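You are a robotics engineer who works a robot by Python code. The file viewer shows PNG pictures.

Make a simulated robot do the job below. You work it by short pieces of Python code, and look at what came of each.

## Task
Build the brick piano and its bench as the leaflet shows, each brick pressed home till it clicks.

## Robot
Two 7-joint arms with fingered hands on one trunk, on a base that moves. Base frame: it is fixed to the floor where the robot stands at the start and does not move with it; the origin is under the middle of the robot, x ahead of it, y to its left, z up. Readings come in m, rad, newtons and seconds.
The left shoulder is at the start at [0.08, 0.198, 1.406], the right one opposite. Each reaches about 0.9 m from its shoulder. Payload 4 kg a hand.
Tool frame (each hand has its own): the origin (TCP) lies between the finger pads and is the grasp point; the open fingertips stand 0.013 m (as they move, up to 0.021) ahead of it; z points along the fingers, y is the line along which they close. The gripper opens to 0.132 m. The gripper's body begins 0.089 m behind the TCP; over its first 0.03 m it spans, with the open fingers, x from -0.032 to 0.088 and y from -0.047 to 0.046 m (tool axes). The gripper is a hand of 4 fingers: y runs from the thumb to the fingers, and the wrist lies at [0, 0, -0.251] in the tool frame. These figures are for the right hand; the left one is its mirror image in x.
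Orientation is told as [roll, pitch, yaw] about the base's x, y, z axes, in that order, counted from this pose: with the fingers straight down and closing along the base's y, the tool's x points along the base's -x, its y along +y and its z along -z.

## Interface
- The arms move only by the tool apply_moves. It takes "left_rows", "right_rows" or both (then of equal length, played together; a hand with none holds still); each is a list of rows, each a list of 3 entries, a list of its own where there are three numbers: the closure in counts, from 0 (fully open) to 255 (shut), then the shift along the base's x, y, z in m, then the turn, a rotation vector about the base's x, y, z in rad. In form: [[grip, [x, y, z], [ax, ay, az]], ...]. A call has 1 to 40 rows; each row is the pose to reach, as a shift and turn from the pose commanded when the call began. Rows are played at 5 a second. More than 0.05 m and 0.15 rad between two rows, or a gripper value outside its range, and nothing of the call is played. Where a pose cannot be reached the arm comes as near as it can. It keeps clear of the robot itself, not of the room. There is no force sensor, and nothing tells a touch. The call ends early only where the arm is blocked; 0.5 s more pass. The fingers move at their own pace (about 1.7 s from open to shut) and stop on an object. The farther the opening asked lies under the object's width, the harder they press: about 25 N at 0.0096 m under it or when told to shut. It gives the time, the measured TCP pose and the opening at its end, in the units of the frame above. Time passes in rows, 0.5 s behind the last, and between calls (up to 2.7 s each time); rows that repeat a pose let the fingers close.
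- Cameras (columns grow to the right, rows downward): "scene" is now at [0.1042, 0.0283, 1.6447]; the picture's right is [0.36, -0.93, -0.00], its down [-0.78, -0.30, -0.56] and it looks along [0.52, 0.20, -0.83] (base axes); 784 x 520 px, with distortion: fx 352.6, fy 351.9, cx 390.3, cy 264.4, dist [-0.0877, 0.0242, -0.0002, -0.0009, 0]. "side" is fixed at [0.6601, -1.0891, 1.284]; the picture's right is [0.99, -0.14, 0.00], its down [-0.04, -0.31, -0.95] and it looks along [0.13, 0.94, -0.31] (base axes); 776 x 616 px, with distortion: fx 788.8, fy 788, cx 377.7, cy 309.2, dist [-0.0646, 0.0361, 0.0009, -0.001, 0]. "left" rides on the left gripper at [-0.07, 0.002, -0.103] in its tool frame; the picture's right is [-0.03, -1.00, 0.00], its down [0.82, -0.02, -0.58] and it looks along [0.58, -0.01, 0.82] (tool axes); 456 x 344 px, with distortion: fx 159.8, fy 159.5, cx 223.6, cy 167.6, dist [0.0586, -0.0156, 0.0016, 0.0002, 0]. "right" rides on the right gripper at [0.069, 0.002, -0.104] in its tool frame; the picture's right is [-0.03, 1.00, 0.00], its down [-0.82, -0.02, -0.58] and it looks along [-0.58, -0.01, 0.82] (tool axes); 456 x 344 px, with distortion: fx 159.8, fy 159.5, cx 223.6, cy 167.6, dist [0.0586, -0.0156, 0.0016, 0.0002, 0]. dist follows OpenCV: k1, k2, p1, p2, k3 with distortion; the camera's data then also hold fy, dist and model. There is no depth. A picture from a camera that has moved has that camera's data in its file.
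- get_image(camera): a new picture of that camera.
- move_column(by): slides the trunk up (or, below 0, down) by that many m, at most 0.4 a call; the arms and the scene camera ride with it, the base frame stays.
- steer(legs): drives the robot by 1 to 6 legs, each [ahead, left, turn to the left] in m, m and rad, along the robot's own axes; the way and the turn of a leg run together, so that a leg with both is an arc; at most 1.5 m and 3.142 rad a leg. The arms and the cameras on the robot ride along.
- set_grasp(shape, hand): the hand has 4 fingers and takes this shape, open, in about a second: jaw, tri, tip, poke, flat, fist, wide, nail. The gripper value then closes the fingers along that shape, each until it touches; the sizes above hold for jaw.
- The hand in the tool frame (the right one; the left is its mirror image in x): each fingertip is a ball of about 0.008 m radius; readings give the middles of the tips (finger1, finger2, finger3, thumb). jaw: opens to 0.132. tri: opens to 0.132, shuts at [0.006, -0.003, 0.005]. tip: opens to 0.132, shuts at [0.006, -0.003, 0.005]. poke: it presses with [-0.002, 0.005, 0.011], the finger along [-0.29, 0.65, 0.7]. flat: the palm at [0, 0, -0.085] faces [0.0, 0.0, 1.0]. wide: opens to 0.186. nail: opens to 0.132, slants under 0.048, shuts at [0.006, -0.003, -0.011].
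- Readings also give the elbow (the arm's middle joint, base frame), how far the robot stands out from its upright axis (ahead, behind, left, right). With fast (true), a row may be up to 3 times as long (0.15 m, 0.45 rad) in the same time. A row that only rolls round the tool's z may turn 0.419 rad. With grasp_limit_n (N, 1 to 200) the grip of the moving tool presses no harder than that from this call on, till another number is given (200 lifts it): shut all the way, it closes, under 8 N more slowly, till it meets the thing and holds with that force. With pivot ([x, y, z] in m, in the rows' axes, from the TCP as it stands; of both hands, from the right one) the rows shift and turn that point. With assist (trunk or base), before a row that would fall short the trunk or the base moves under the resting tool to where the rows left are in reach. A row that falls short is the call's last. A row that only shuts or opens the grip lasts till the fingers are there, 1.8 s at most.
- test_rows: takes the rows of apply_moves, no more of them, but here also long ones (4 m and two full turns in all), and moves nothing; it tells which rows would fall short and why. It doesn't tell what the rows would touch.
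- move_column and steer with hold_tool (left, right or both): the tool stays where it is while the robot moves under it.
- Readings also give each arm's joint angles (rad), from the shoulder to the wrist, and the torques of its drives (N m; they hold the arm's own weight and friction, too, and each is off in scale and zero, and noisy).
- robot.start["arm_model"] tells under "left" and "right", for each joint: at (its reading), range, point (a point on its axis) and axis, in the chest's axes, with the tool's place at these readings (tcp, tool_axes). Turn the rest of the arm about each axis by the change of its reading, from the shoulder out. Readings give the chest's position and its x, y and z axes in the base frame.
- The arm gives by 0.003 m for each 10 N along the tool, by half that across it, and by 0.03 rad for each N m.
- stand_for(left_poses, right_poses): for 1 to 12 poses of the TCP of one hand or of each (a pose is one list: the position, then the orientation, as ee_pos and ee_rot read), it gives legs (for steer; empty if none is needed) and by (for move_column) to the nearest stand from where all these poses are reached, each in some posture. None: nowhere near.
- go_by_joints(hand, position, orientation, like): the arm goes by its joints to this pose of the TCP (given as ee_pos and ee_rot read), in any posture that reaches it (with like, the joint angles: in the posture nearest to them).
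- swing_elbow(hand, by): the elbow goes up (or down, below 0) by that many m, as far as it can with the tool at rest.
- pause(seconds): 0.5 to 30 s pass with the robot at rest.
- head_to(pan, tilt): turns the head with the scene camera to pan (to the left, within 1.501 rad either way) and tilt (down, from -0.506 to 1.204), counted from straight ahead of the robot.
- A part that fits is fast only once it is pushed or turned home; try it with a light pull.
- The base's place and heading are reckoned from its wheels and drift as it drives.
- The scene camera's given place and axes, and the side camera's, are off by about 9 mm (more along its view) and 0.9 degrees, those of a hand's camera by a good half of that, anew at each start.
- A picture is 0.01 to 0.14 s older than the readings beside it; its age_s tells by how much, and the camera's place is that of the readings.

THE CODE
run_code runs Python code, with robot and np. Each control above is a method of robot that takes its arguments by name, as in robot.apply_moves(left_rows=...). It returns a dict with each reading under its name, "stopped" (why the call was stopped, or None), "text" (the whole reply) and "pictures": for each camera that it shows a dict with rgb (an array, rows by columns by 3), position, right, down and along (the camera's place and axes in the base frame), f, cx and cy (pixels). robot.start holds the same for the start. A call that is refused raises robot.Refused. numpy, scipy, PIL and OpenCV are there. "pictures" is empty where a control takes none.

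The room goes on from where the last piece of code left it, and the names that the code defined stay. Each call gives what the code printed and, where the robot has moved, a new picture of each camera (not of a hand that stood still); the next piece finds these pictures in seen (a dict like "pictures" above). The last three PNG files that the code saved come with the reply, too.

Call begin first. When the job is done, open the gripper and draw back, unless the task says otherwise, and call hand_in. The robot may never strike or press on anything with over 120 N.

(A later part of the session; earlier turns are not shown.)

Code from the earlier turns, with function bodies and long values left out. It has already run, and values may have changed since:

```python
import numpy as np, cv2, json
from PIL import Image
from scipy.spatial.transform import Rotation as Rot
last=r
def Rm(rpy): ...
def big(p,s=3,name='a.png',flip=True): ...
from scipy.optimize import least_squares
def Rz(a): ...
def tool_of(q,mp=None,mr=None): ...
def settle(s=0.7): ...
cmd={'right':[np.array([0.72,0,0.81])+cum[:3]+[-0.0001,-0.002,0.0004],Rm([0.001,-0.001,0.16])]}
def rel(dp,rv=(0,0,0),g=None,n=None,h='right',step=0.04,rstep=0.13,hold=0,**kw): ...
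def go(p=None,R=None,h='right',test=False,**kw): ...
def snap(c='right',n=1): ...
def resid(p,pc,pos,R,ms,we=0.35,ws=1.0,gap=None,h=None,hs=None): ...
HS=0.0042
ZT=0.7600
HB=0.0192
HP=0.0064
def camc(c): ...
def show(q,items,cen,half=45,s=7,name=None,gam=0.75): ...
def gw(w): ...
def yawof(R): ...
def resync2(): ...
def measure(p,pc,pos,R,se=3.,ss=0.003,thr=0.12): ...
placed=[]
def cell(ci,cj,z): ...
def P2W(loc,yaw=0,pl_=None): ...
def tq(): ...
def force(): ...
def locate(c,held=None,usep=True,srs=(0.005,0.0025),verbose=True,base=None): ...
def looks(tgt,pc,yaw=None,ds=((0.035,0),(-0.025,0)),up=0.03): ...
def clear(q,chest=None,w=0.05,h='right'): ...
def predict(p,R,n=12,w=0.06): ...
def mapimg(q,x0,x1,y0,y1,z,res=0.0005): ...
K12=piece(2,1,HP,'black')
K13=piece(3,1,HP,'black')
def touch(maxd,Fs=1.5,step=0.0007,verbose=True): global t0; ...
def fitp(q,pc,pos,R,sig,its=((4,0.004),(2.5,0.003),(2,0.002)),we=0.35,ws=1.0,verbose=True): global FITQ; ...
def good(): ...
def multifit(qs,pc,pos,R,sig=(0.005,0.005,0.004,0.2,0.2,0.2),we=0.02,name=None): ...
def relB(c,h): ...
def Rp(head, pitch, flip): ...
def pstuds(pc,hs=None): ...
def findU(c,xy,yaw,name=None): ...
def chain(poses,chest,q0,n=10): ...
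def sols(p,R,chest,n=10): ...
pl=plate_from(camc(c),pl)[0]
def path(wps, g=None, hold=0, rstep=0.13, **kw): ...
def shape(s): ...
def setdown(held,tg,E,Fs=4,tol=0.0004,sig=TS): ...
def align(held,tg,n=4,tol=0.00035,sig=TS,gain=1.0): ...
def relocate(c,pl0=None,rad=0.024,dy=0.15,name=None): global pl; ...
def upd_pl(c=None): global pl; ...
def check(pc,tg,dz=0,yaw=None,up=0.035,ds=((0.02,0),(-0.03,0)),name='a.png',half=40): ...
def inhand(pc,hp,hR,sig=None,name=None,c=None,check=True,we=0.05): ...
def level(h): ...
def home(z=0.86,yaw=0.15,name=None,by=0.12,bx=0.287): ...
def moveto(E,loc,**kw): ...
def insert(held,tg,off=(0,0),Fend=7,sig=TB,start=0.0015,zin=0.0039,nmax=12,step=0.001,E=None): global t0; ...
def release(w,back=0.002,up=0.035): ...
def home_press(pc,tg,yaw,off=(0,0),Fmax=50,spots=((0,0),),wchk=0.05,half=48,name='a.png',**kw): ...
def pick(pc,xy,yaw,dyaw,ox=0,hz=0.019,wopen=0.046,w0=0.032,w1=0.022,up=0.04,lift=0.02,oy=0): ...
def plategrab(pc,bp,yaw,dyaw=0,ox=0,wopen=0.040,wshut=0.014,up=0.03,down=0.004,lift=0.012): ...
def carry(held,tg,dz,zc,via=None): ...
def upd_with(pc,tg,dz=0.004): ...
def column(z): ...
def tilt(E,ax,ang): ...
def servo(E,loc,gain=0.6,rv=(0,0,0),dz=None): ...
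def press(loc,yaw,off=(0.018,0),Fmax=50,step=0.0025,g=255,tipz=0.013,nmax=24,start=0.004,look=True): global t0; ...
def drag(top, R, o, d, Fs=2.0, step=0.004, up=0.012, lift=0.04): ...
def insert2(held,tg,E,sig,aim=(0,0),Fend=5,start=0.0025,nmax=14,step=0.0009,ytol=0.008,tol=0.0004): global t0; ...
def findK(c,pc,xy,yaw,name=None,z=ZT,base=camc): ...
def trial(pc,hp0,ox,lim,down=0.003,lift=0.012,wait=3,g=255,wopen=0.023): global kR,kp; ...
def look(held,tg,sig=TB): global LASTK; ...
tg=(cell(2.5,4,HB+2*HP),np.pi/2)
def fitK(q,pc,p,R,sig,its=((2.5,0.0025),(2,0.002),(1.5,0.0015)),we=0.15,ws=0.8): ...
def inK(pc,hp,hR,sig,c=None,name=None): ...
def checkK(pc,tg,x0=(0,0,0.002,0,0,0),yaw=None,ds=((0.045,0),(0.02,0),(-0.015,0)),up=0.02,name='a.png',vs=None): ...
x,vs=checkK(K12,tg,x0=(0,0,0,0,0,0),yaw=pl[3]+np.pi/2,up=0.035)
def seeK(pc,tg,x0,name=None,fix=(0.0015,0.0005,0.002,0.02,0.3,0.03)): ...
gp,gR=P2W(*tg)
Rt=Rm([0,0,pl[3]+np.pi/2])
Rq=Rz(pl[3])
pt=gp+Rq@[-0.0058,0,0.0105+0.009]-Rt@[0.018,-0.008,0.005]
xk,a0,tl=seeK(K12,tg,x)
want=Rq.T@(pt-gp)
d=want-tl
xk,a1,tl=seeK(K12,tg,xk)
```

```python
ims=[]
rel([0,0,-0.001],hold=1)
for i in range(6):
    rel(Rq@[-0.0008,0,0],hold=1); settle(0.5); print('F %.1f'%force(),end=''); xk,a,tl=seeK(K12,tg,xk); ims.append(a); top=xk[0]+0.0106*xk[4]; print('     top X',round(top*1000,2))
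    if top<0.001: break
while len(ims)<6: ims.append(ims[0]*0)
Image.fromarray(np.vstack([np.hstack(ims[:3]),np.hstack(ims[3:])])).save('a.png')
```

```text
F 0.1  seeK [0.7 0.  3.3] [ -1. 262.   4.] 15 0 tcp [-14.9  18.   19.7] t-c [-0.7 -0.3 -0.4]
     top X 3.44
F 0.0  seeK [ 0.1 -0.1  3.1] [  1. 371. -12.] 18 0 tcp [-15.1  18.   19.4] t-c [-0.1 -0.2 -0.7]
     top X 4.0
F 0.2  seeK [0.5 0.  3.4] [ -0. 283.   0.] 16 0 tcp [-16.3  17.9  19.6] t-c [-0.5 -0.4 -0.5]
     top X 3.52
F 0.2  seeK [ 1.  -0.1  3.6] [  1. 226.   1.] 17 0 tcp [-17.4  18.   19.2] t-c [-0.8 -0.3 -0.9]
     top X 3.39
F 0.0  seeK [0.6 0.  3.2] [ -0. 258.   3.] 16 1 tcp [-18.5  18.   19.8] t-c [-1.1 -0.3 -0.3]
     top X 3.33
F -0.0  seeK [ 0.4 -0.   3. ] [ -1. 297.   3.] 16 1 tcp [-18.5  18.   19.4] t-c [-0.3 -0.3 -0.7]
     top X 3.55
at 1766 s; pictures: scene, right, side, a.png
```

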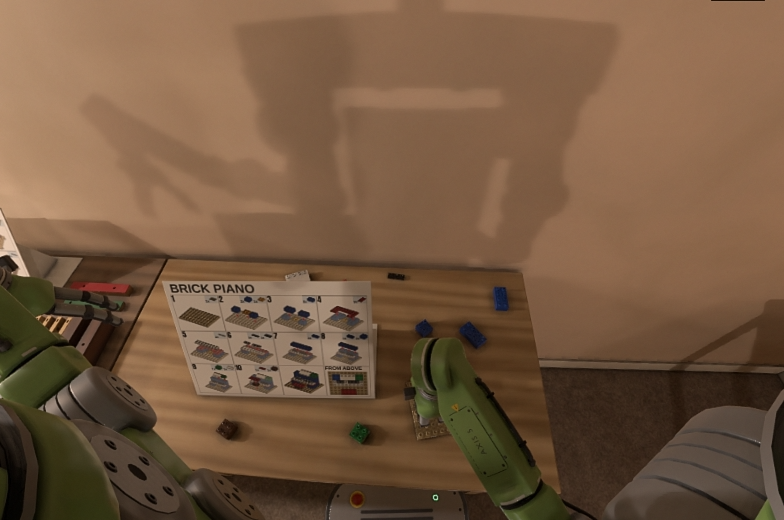

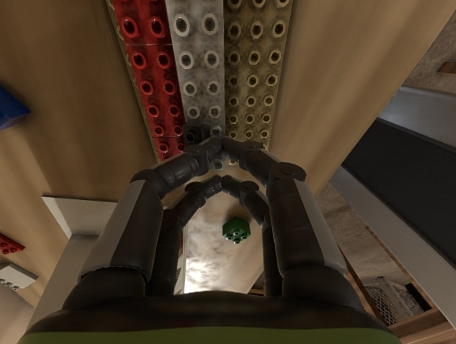

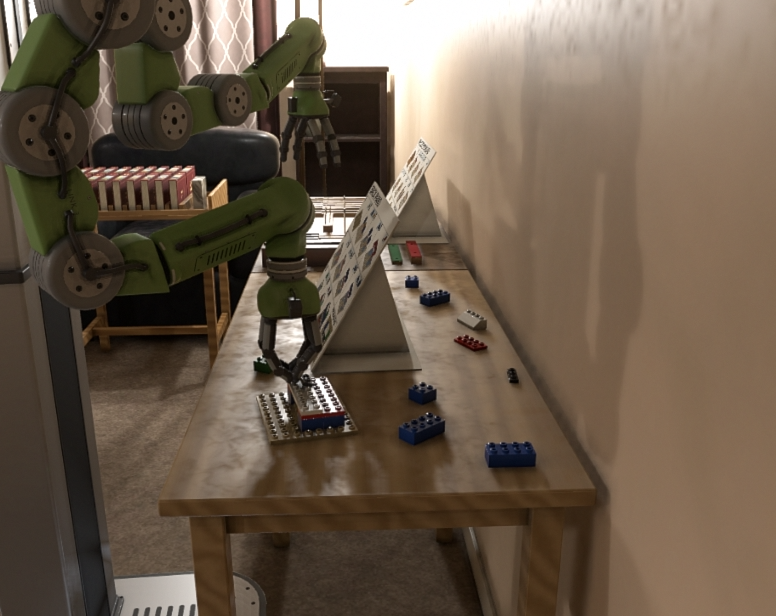

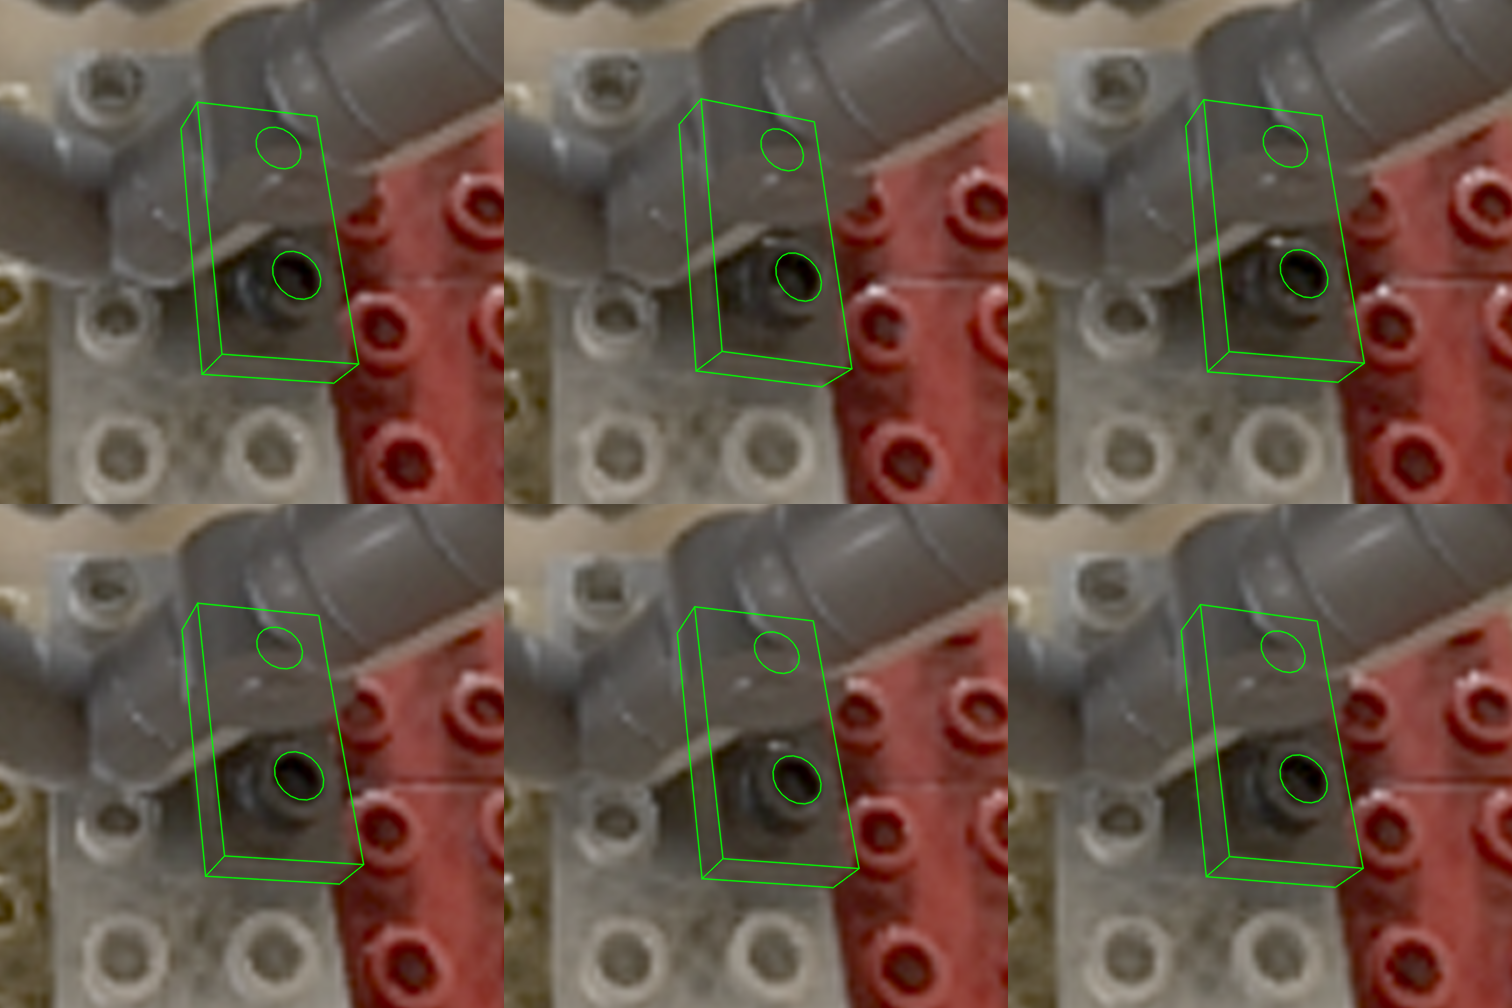

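```python
rel([0,0,0.03],step=0.01); rel([0,0,0],g=gw(0.046),hold=2); settle(0.5)
yb=0.008+0.023
pt=gp+Rq@[0.0098+0.008+0.003,0,0.0075]-Rt@[0.018,-yb,0.005]
go(pt+[0,0,0.025],Rt); go(pt+[0,0,0.006],step=0.008); settle(0.6)
xk=np.array([0.0004,0,0.0022,0,0.29,0]); xk,a0,tl=seeK(K12,tg,xk); want=Rq.T@(pt-gp); d=want-tl; t0=tq()[3]; rel(Rq@d,step=0.003,hold=1); settle(0.5); print(force(),snap()['tips'])
ims=[]
for i in range(9):
    rel(Rq@[-0.0009,0,0.0003 if i>2 else 0],hold=1); settle(0.5); print('F %.1f'%force(),end=''); xk,a,tl=seeK(K12,tg,xk); ims.append(a); top=xk[0]+0.0106*xk[4]; print('     top X',round(top*1000,2))
    if top<0.0008: break
ims=ims[-6:]
while len(ims)<6: ims.append(ims[0]*0)
Image.fromarray(np.vstack([np.hstack(ims[:3]),np.hstack(ims[3:])])).save('a.png')
```

```text
seeK [-0.6  0.1  2.9] [  2. 370.  14.] 50 2 tcp [-11.1  17.8  17.4] t-c [-0.9 -0.3 -1.1]
-0.628281835684329 [[ 0.0174  0.0306  0.0038]
 [-0.0178  0.0308  0.0055]
 [-0.0194 -0.0314  0.0052]
 [ 0.0189 -0.0308  0.0051]]
F -0.4  seeK [-0.4  0.2  2.7] [  2. 366.  13.] 48 2 tcp [-10.7  18.6  12.5] t-c [-0.5  0.4 -1.1]
     top X 3.47
F -0.4  seeK [0.  0.2 2.7] [ -0. 310.  10.] 44 2 tcp [-11.8  18.7  13.1] t-c [-0.7  0.4 -0.6]
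     top X 3.32
F -0.6  seeK [-0.5  0.1  2.8] [ -2. 351.  18.] 40 2 tcp [-12.9  18.8  12.6] t-c [-0.9  0.5 -1. ]
     top X 3.22
F -0.6  seeK [-0.4  0.1  2.7] [ -1. 351.  15.] 40 2 tcp [-12.8  18.8  12.6] t-c [-0.   0.6 -1.3]
     top X 3.32
F -0.5  seeK [-0.4  0.3  2.5] [ -2. 367.  12.] 43 2 tcp [-13.9  18.9  13.3] t-c [-0.2  0.7 -1. ]
     top X 3.45
F -0.3  seeK [-0.5  0.2  2.7] [ -1. 360.  17.] 42 2 tcp [-14.9  19.   13.9] t-c [-0.3  0.7 -0.7]
     top X 3.34
F -0.2  seeK [0.1 0.3 2.5] [  1. 298.   8.] 40 2 tcp [-15.2  18.3  14.2] t-c [ 0.4  0.2 -0.7]
     top X 3.31
F 0.3  seeK [-0.2  0.4  2.4] [ -1. 337.  11.] 42 2 tcp [-15.4  18.5  13.8] t-c [ 1.1  0.5 -1.3]
     top X 3.33
F -0.6  seeK [-0.9  0.3  2.6] [  2. 305.  12.] 44 2 tcp [-14.9  18.7  14.4] t-c [ 2.4  0.8 -1. ]
     top X 2.34
at 1782 s; pictures: scene, right, side, a.png
```

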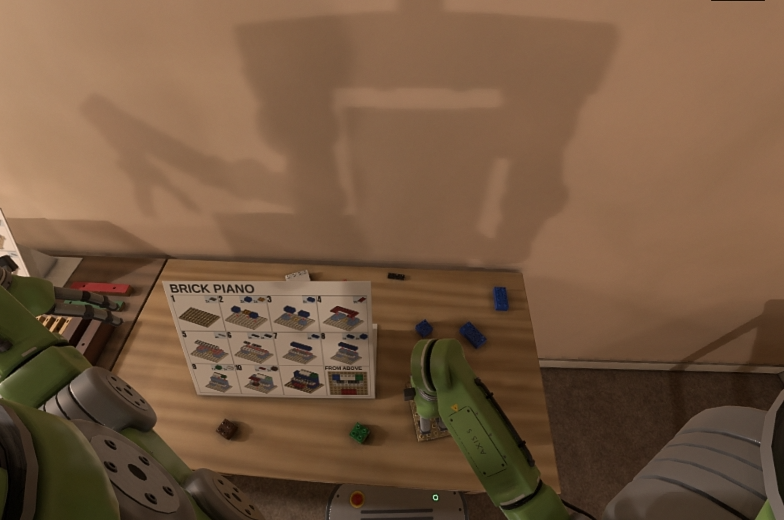

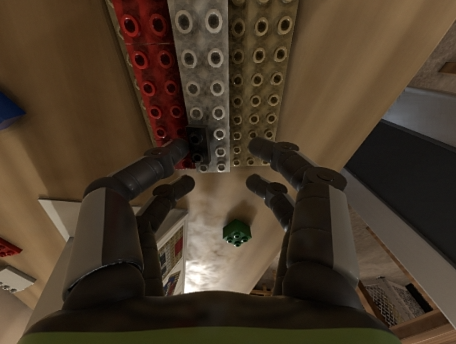

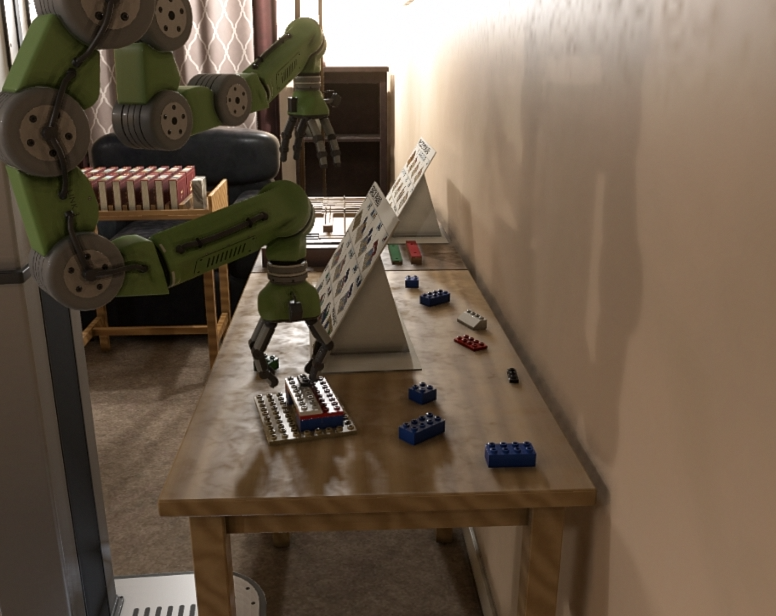

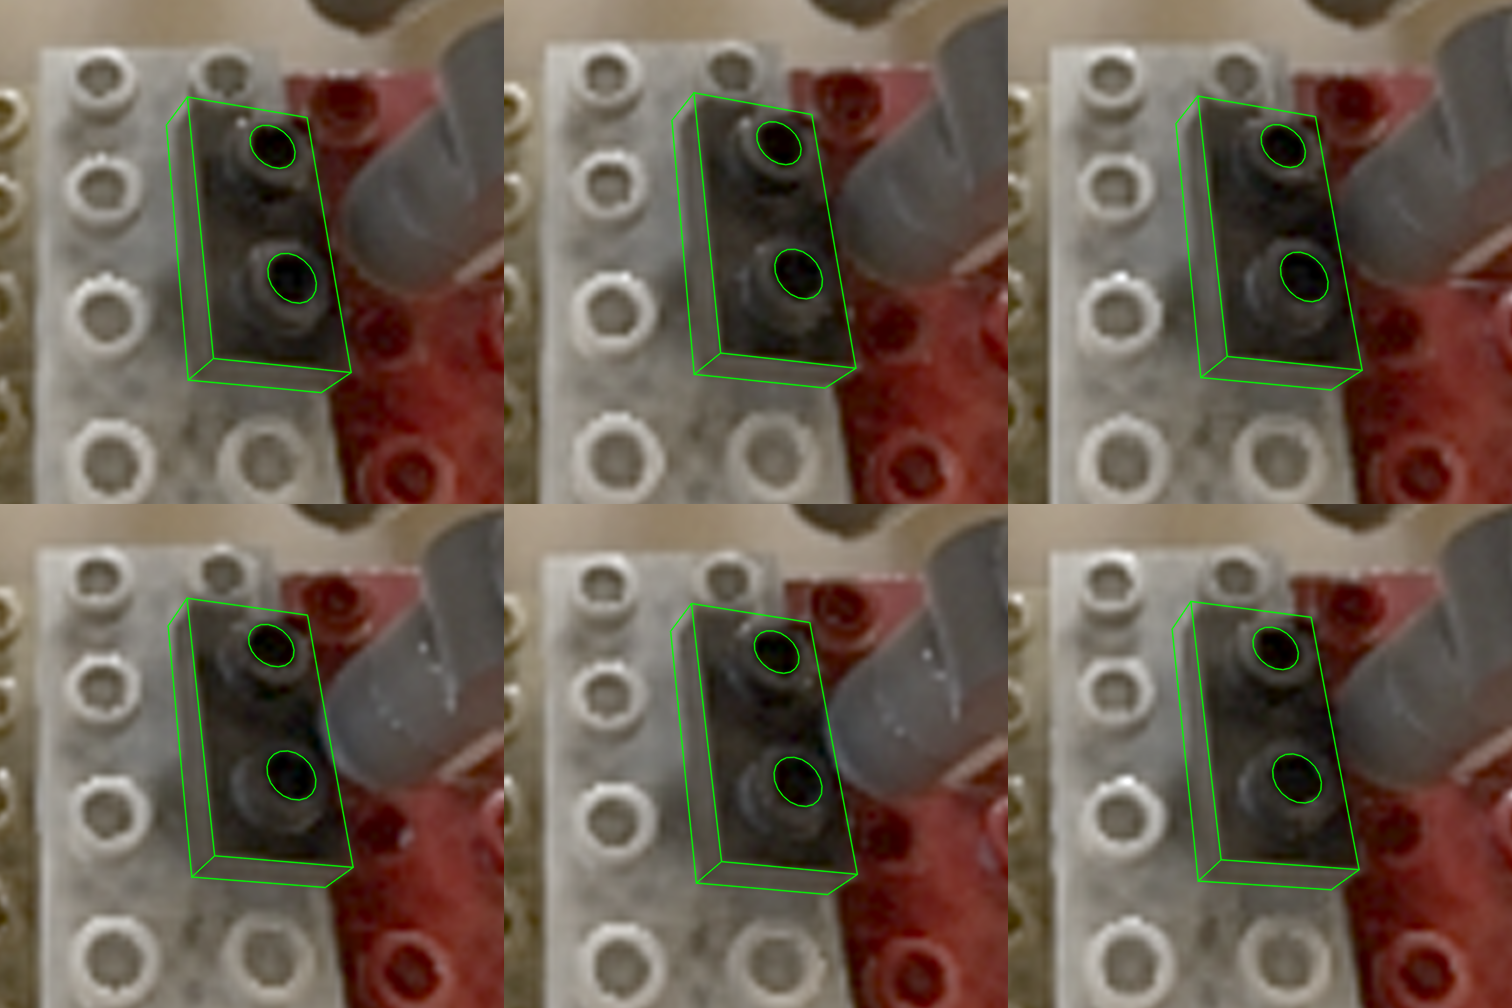

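```python
ims=[]; upd_pl(); gp,gR=P2W(*tg)
for i in range(4):
    rel(Rq@[-0.0007,0,0.0005],hold=1); settle(0.5); print('F %.1f'%force(),end=''); xk,a,tl=seeK(K12,tg,xk); ims.append(a); top=xk[0]+0.0106*xk[4]; print('     top X',round(top*1000,2))
    if top<0.0008: break
Image.fromarray(np.hstack(ims[-3:])).save('b.png')
rel(Rq@[0.003,0,0.002]); rel([0,0,0.03],step=0.01); settle(0.5); upd_pl()
x,vs=checkK(K12,tg,x0=xk,up=0.035)
```

```text
plate shift [-1.8 -0.7  1. ] 12.8 38 0.14
F -0.4  seeK [-0.8  0.3  2.3] [ -2. 293.  10.] 46 2 tcp [-15.   18.6  15. ] t-c [ 0.6  0.  -1. ]
     top X 2.34
F -0.3  seeK [-0.5  0.2  2.7] [ 10. 264.  13.] 45 2 tcp [-16.1  18.7  15.7] t-c [ 0.3  0.  -0.8]
     top X 2.33
F 0.0  seeK [-0.6  0.2  2.3] [  3. 285.  16.] 43 2 tcp [-17.   19.7  16.4] t-c [-0.1  1.  -0.6]
     top X 2.38
F -0.4  seeK [-0.5  0.2  2.6] [  7. 270.  13.] 47 2 tcp [-17.1  19.6  16.9] t-c [ 0.5  1.  -0.5]
     top X 2.39
  plate shift [ 0.  -1.  -0.3] 0.1 43 0.11
CHECKK mm [ 1.14 -0.26  3.09] mrad [-11. 106.   6.] [(55, 2), (47, 2), (24, 2)] [(30, 0.1), (42, 0.15), (50, 0.13)]
at 1792 s; pictures: scene, right, side, b.png, a.png
```

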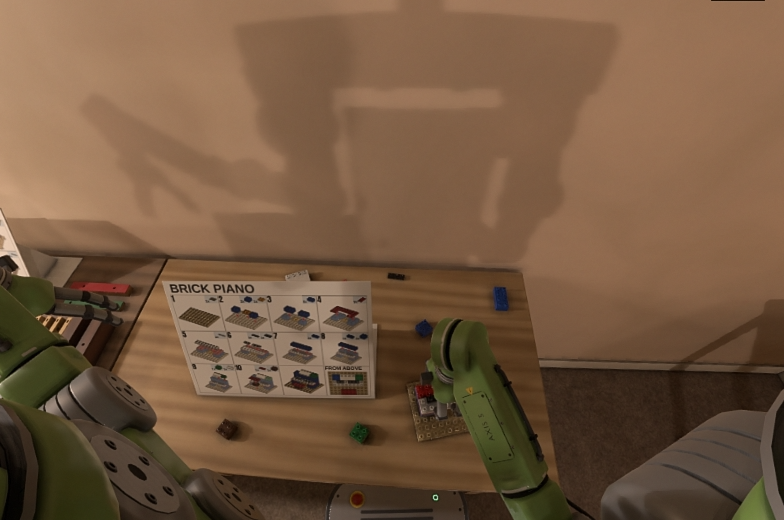

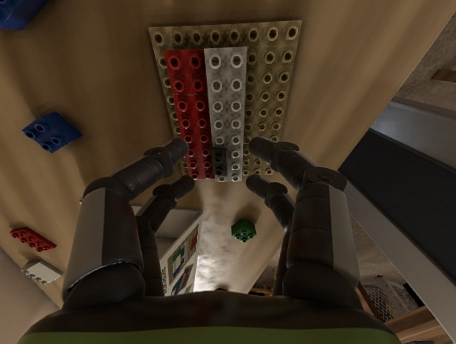

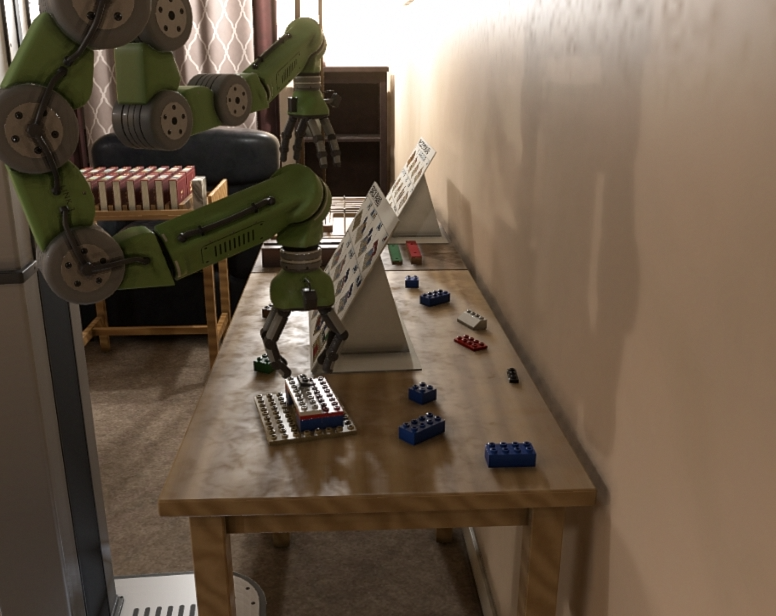

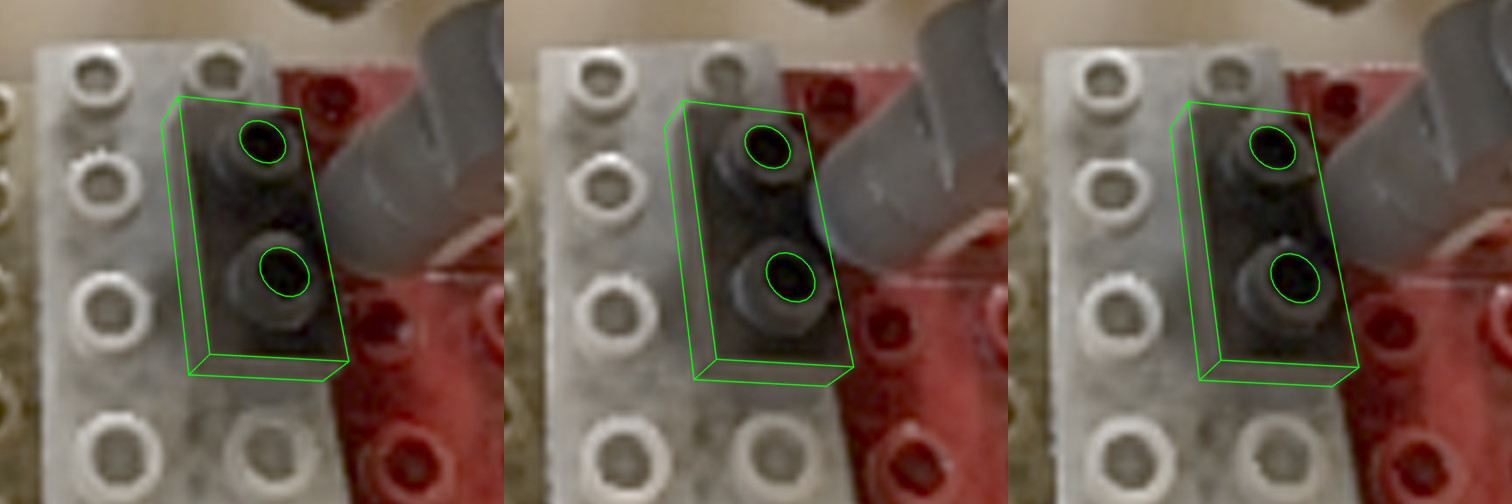

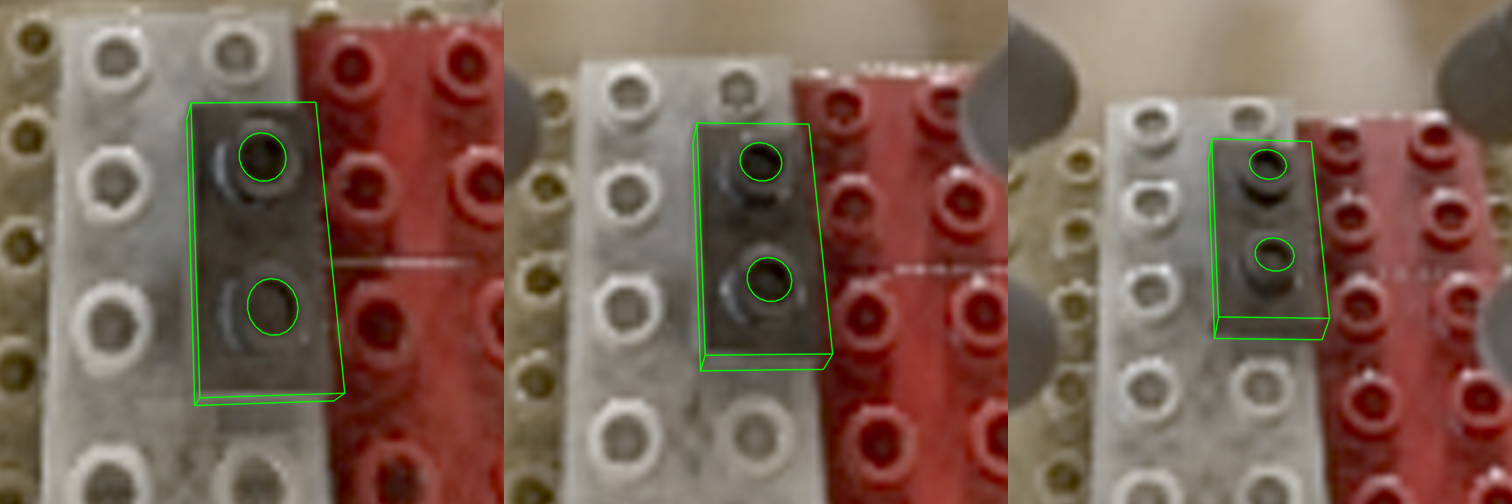

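```python
placed.append((K12,)+tg)
press(cell(2.5,4,HB+3*HP+HS)+[-0.0025,0,0],0,off=(0.018,0),Fmax=24,step=0.0015,start=0.005)
rel([0,0,0.035],step=0.01); rel([0,0,0.005],g=gw(0.05),hold=1); settle(0.5); upd_pl(); placed.pop()
x,vs=checkK(K12,tg,x0=(0,0,0.001,0,0.1,0),yaw=pl[3]+np.pi/2,up=0.035)
```

```text
press offset [ 0.  -0.7  9.4] 41 0.12
 (-0N 3.5|0.0,0.5) (3N 2.8|-0.1,0.4) (5N 1.9|-0.2,0.3) (6N 1.1|-0.4,0.2) (6N -0.3|-0.8,0.1) (13N -0.4|-0.6,0.1) (16N -0.5|-0.6,0.1) (19N -0.6|-0.6,0.1) (22N -0.7|-0.5,0.2) (27N -0.8|-0.5,0.2)
  plate shift [0.5 0.5 0.6] -2.7 50 0.15
CHECKK mm [ 0.54  0.07 -0.14] mrad [ -6. -65.   3.] [(54, 2), (47, 2), (23, 2)] [(29, 0.1), (37, 0.1), (51, 0.14)]
at 1820 s; pictures: scene, side, a.png
```

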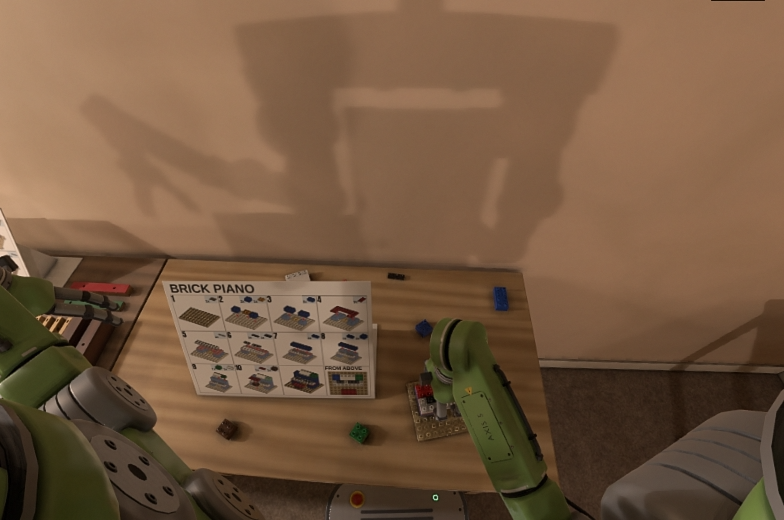

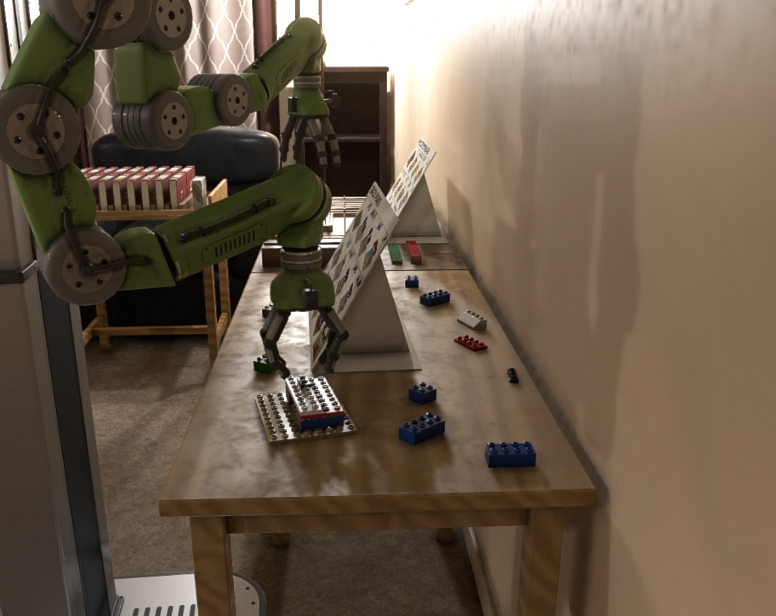

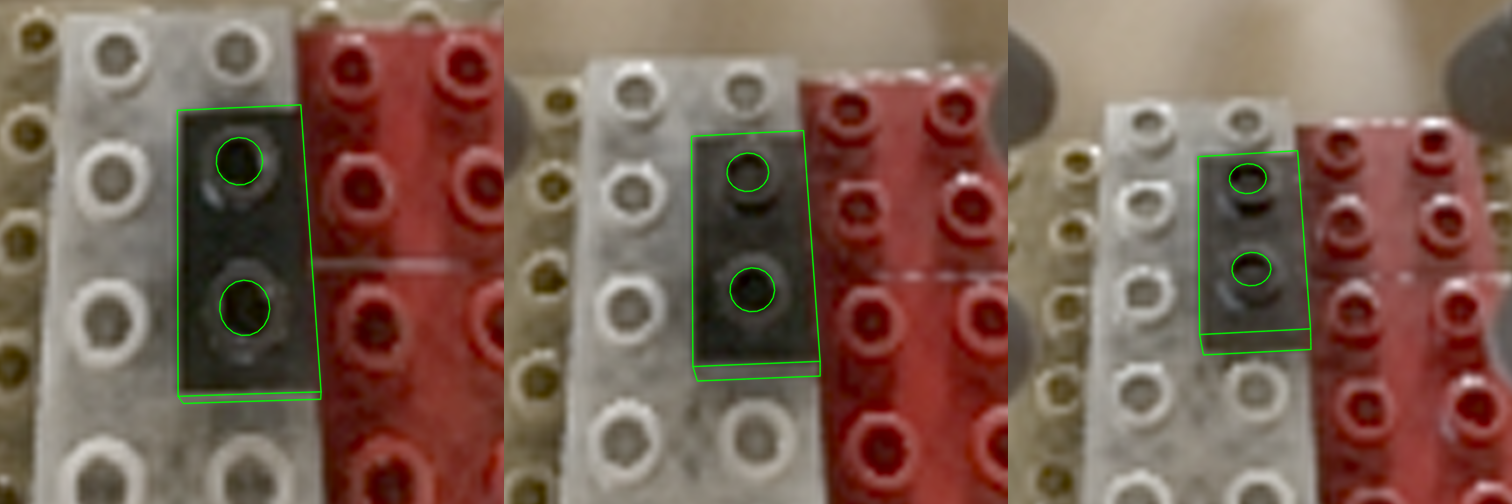

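```python
placed.append((K12,)+tg)
press(cell(2.5,4,HB+3*HP+HS),0,off=(0.018,0),Fmax=22,step=0.0025,start=0.003)
rel([0,0,0.04],step=0.01); settle(0.5); upd_pl()
Rt=Rp(0.0,0.18,False)
go([0.85,0.0,0.87],[0,0,0],g=gw(0.05)); predict([1.0,0.09,0.83],Rt); go([1.0,0.09,0.83],Rt); resync2()
c=snap(n=3); big(c,3,'b.png')
Image.fromarray(mapimg(camc(c),0.98,1.12,0.03,0.18,ZT+0.006,0.0002)).save('a.png')
predict([1.039,0.105,0.782],Rt,w=0)
```

```text
press offset [ 0.3 -0.3  9.8] 43 0.12
 (2N 0.8|0.2,-0.1) (8N 0.3|0.2,0.0) (17N 0.2|0.3,0.0) (22N -0.1|0.4,0.1)
  plate shift [ 0.1 -0.1  0.6] 0.3 46 0.13
  predict: ik err 0.0 leaflet 0.052 (end 0.052 ) wall 0.066 q [-0.34  0.54  0.03  1.09  2.51  1.81  1.34]
resync [ 0.4  1.4 -0.6] [-7.9 -4.   2.6]
  predict: ik err 0.0 leaflet 0.043 (end 0.044 ) wall 0.029 q [-0.34  0.89 -0.17  0.6   2.69  1.36  1.55]
at 1838 s; pictures: scene, right, side, b.png, a.png
```

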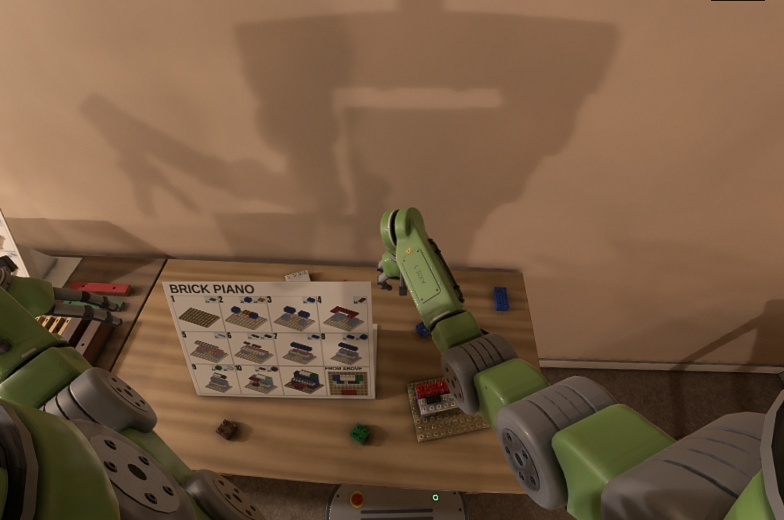

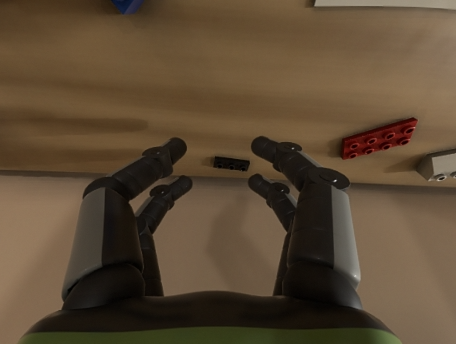

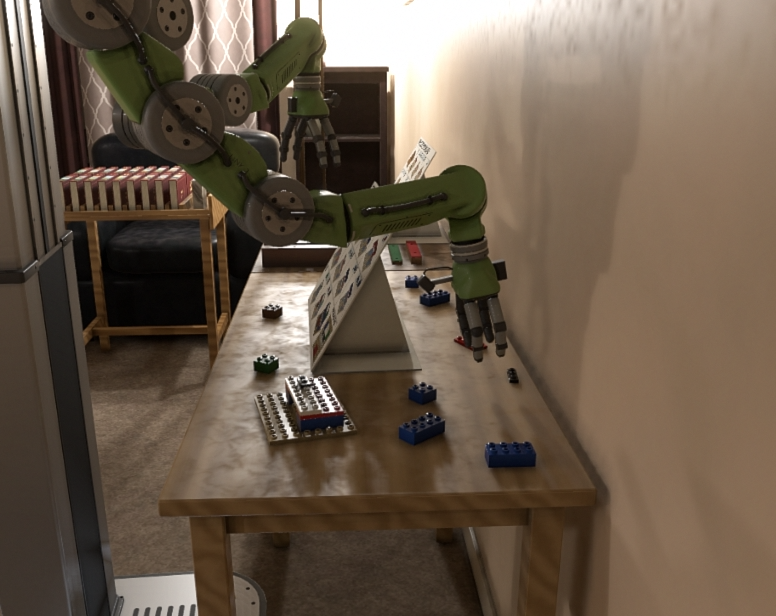

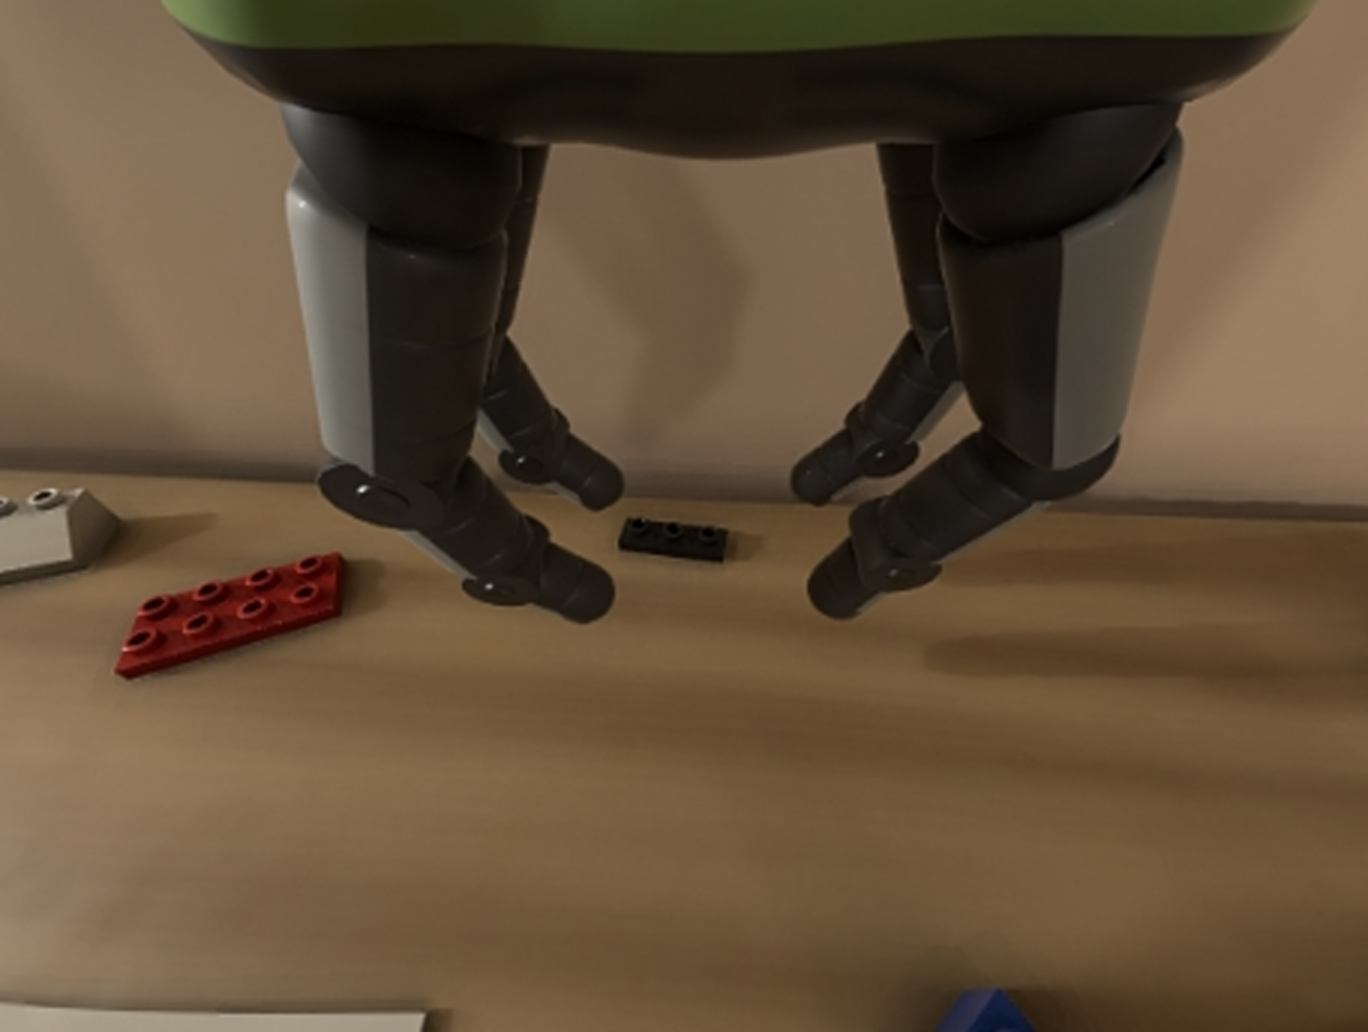

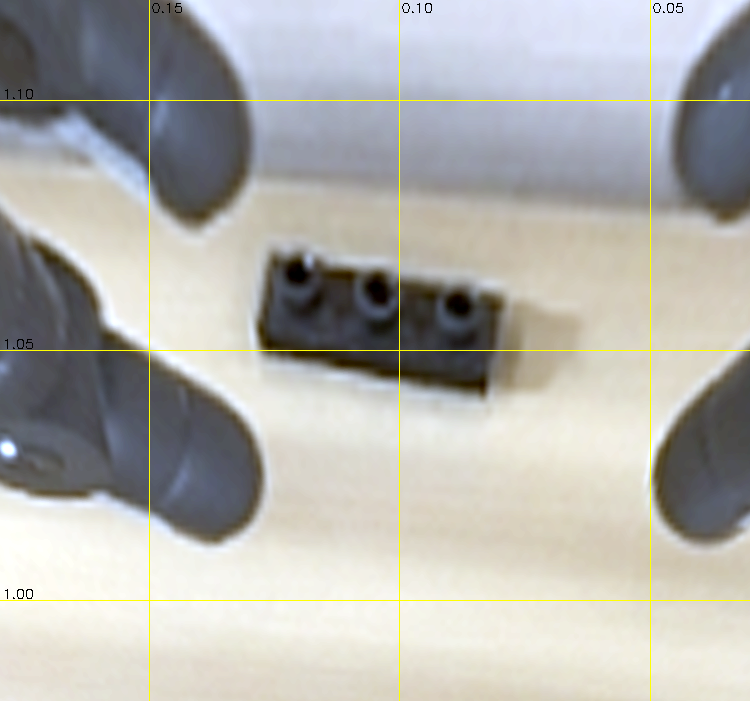

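```python
def findK(c,pc,xy,yaw,name=None,z=ZT,base=camc):
    q=base(c); bp,bR=fitK(q,pc,[xy[0],xy[1],z],Rz(yaw),[0.01,0.01,1e-5,1e-5,1e-5,0.2],its=((3,0.004),(2.5,0.003),(2,0.002)),we=0.1)
    print('  foundK',bp,round(yawof(bR),4),FITQ)
    bad=FITQ['ns']<2 or FITQ['rms']>0.6
    if name or bad: show(q,[(pc,bp,bR)],bp,40,8,name or 'bad.png',gam=0.5)
    if bad: raise RuntimeError('poor black fit')
    return bp,bR
Rt=Rp(-0.18,0.16,False); o=np.array([-0.018,0,0.013])
go(np.array([1.057,0.104,ZT+HP+HS+0.012])-Rt@o,Rt,step=0.015); resync2()
kp,kR=findK(snap(n=3),K13,(1.057,0.104),1.38,'a.png')
rel([0,0,0.003],g=255,hold=1)
drag([kp[0]+0.001,kp[1],ZT+HP+HS],Rt,o,[-0.082,-0.005],Fs=1.5,lift=0.03,step=0.005)
rel([0,0,0.02],g=gw(0.05),hold=1); settle(0.5); c=snap(n=3); big(c,2,'b.png')
```

```text
resync [-0.8 -0.5  0.7] [1.3 1.8 3.2]
  foundK [1.0568 0.1039 0.76  ] 1.383 {'ns': 3, 'ne': 28, 'rms': 0.07751221200367907, 'tot': 3}
  touch [1.5] z 0.7826
  F after -1.8
at 1852 s; pictures: scene, right, side, a.png, b.png
```

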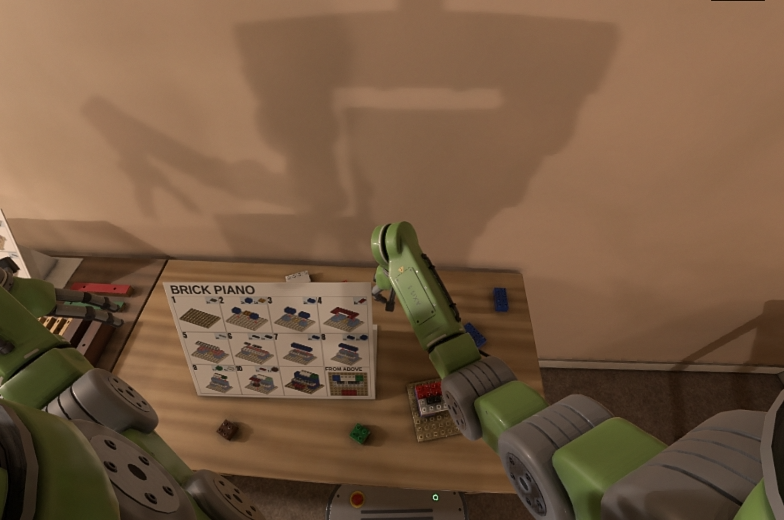

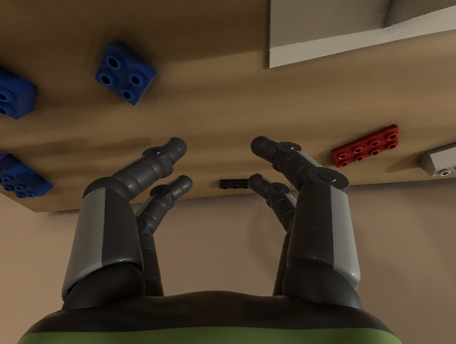

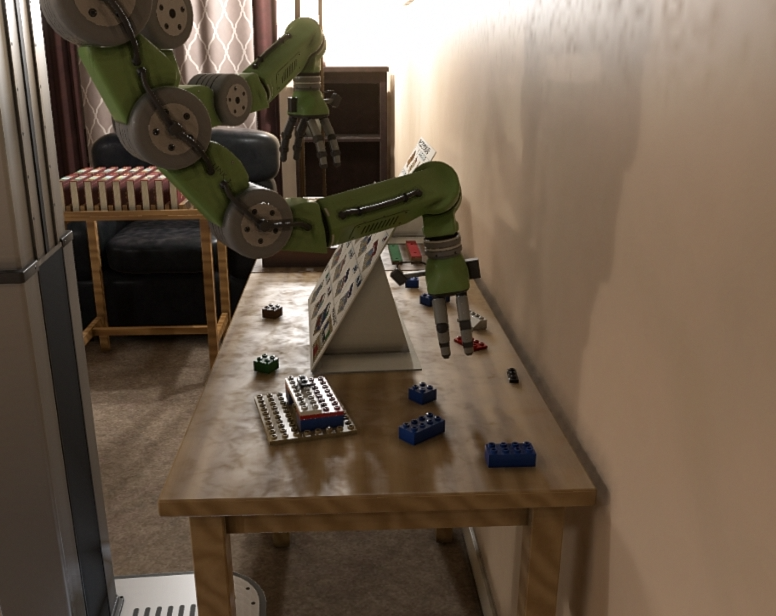

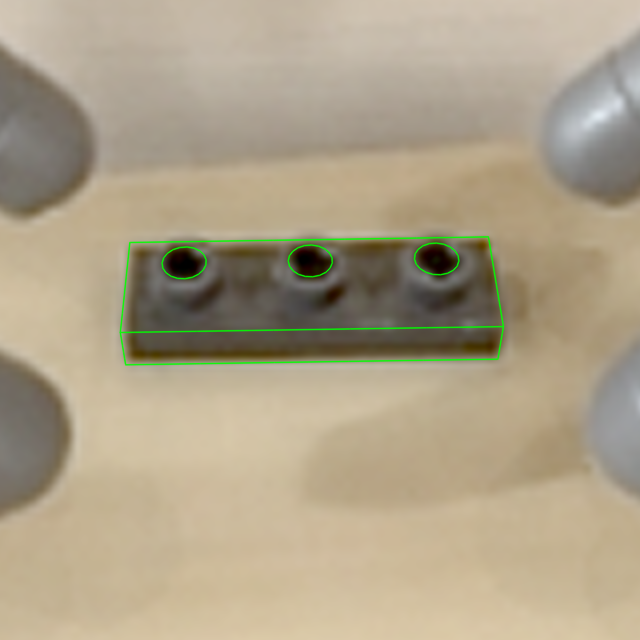

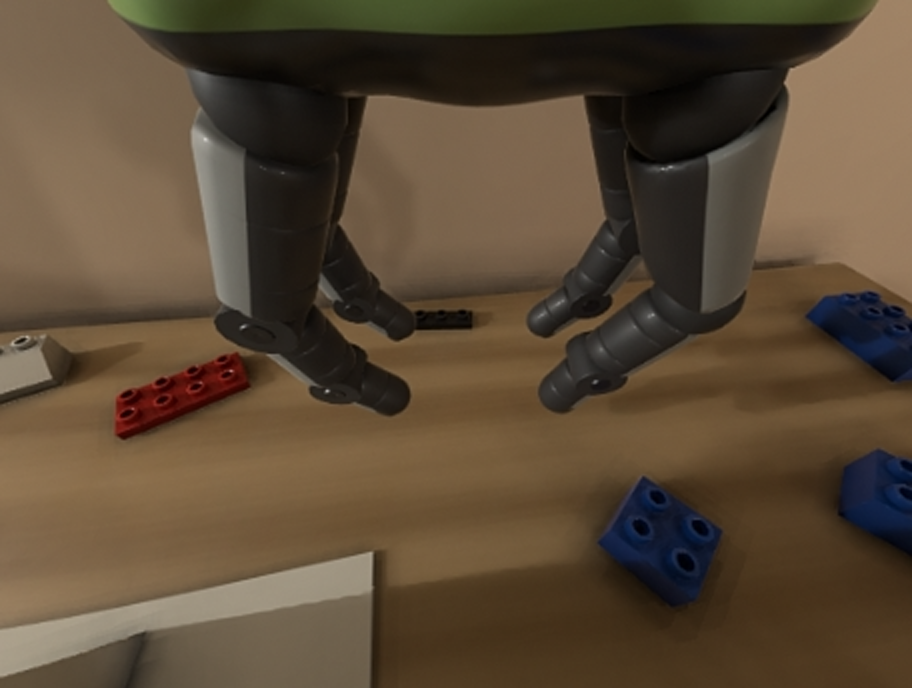

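```python
def touch(maxd,Fs=2.5,step=0.0007,verbose=True):
    global t0
    b=[tq()[3]]; settle(0.5); b.append(tq()[3]); t0=float(np.mean(b)); log=[]; d=0; F=0
    while d<maxd:
        rel([0,0,-step],hold=2); d+=step; F=force(); log.append(round(float(F),1))
        if F>Fs: break
    if verbose: print('  touch',log,'z',round(cmd['right'][0][2],4))
    return F>Fs,F
print(clear(np.array(last['right_joint angles'])))
go(kp+[0,0,HP+HS+0.02]-Rt@o,Rt,step=0.02); settle(0.5); kp,kR=findK(snap(n=3),K13,kp,yawof(kR)); rel([0,0,0],g=255,hold=1)
drag([kp[0]+0.001,kp[1],ZT+HP+HS],Rt,o,[-0.068,-0.04],Fs=2.6,lift=0.03,step=0.005)
rel([0,0,0.01],g=gw(0.05),hold=1); settle(0.5); c=snap(n=3); big(c,2,'b.png')
kp,kR=findK(c,K13,kp[:2]+[-0.067,-0.039],yawof(kR),'a.png')
```

```text
(np.float64(0.026571595803562144), np.float64(0.10802134154016121))
  foundK [1.0573 0.1036 0.76  ] 1.3862 {'ns': 3, 'ne': 34, 'rms': 0.17237851775137322, 'tot': 3}
['right hand out of reach, approached as far as the arm can: row 1 (row 1: the arm is stretched; short by 0.003 m and 0.0 rad)']
  touch [-0.1, 0.4, 1.5, 0.2, 1.0, 4.2] z 0.7786
  F after -3.5
  foundK [0.9903 0.0646 0.76  ] 1.3862 {'ns': 0, 'ne': 0, 'rms': 9.0, 'tot': 3}
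Traceback (most recent call last):
  File "code150", line 13, in <module>
    kp,kR=findK(c,K13,kp[:2]+[-0.067,-0.039],yawof(kR),'a.png')
          ~~~~~^^^^^^^^^^^^^^^^^^^^^^^^^^^^^^^^^^^^^^^^^^^^^^^^
  File "code149", line 6, in findK
    if bad: raise RuntimeError('poor black fit')
            ^^^^^^^^^^^^^^^^^^^^^^^^^^^^^^^^^^^^
RuntimeError: poor black fit
at 1871 s; pictures: scene, right, side, b.png, a.png
```

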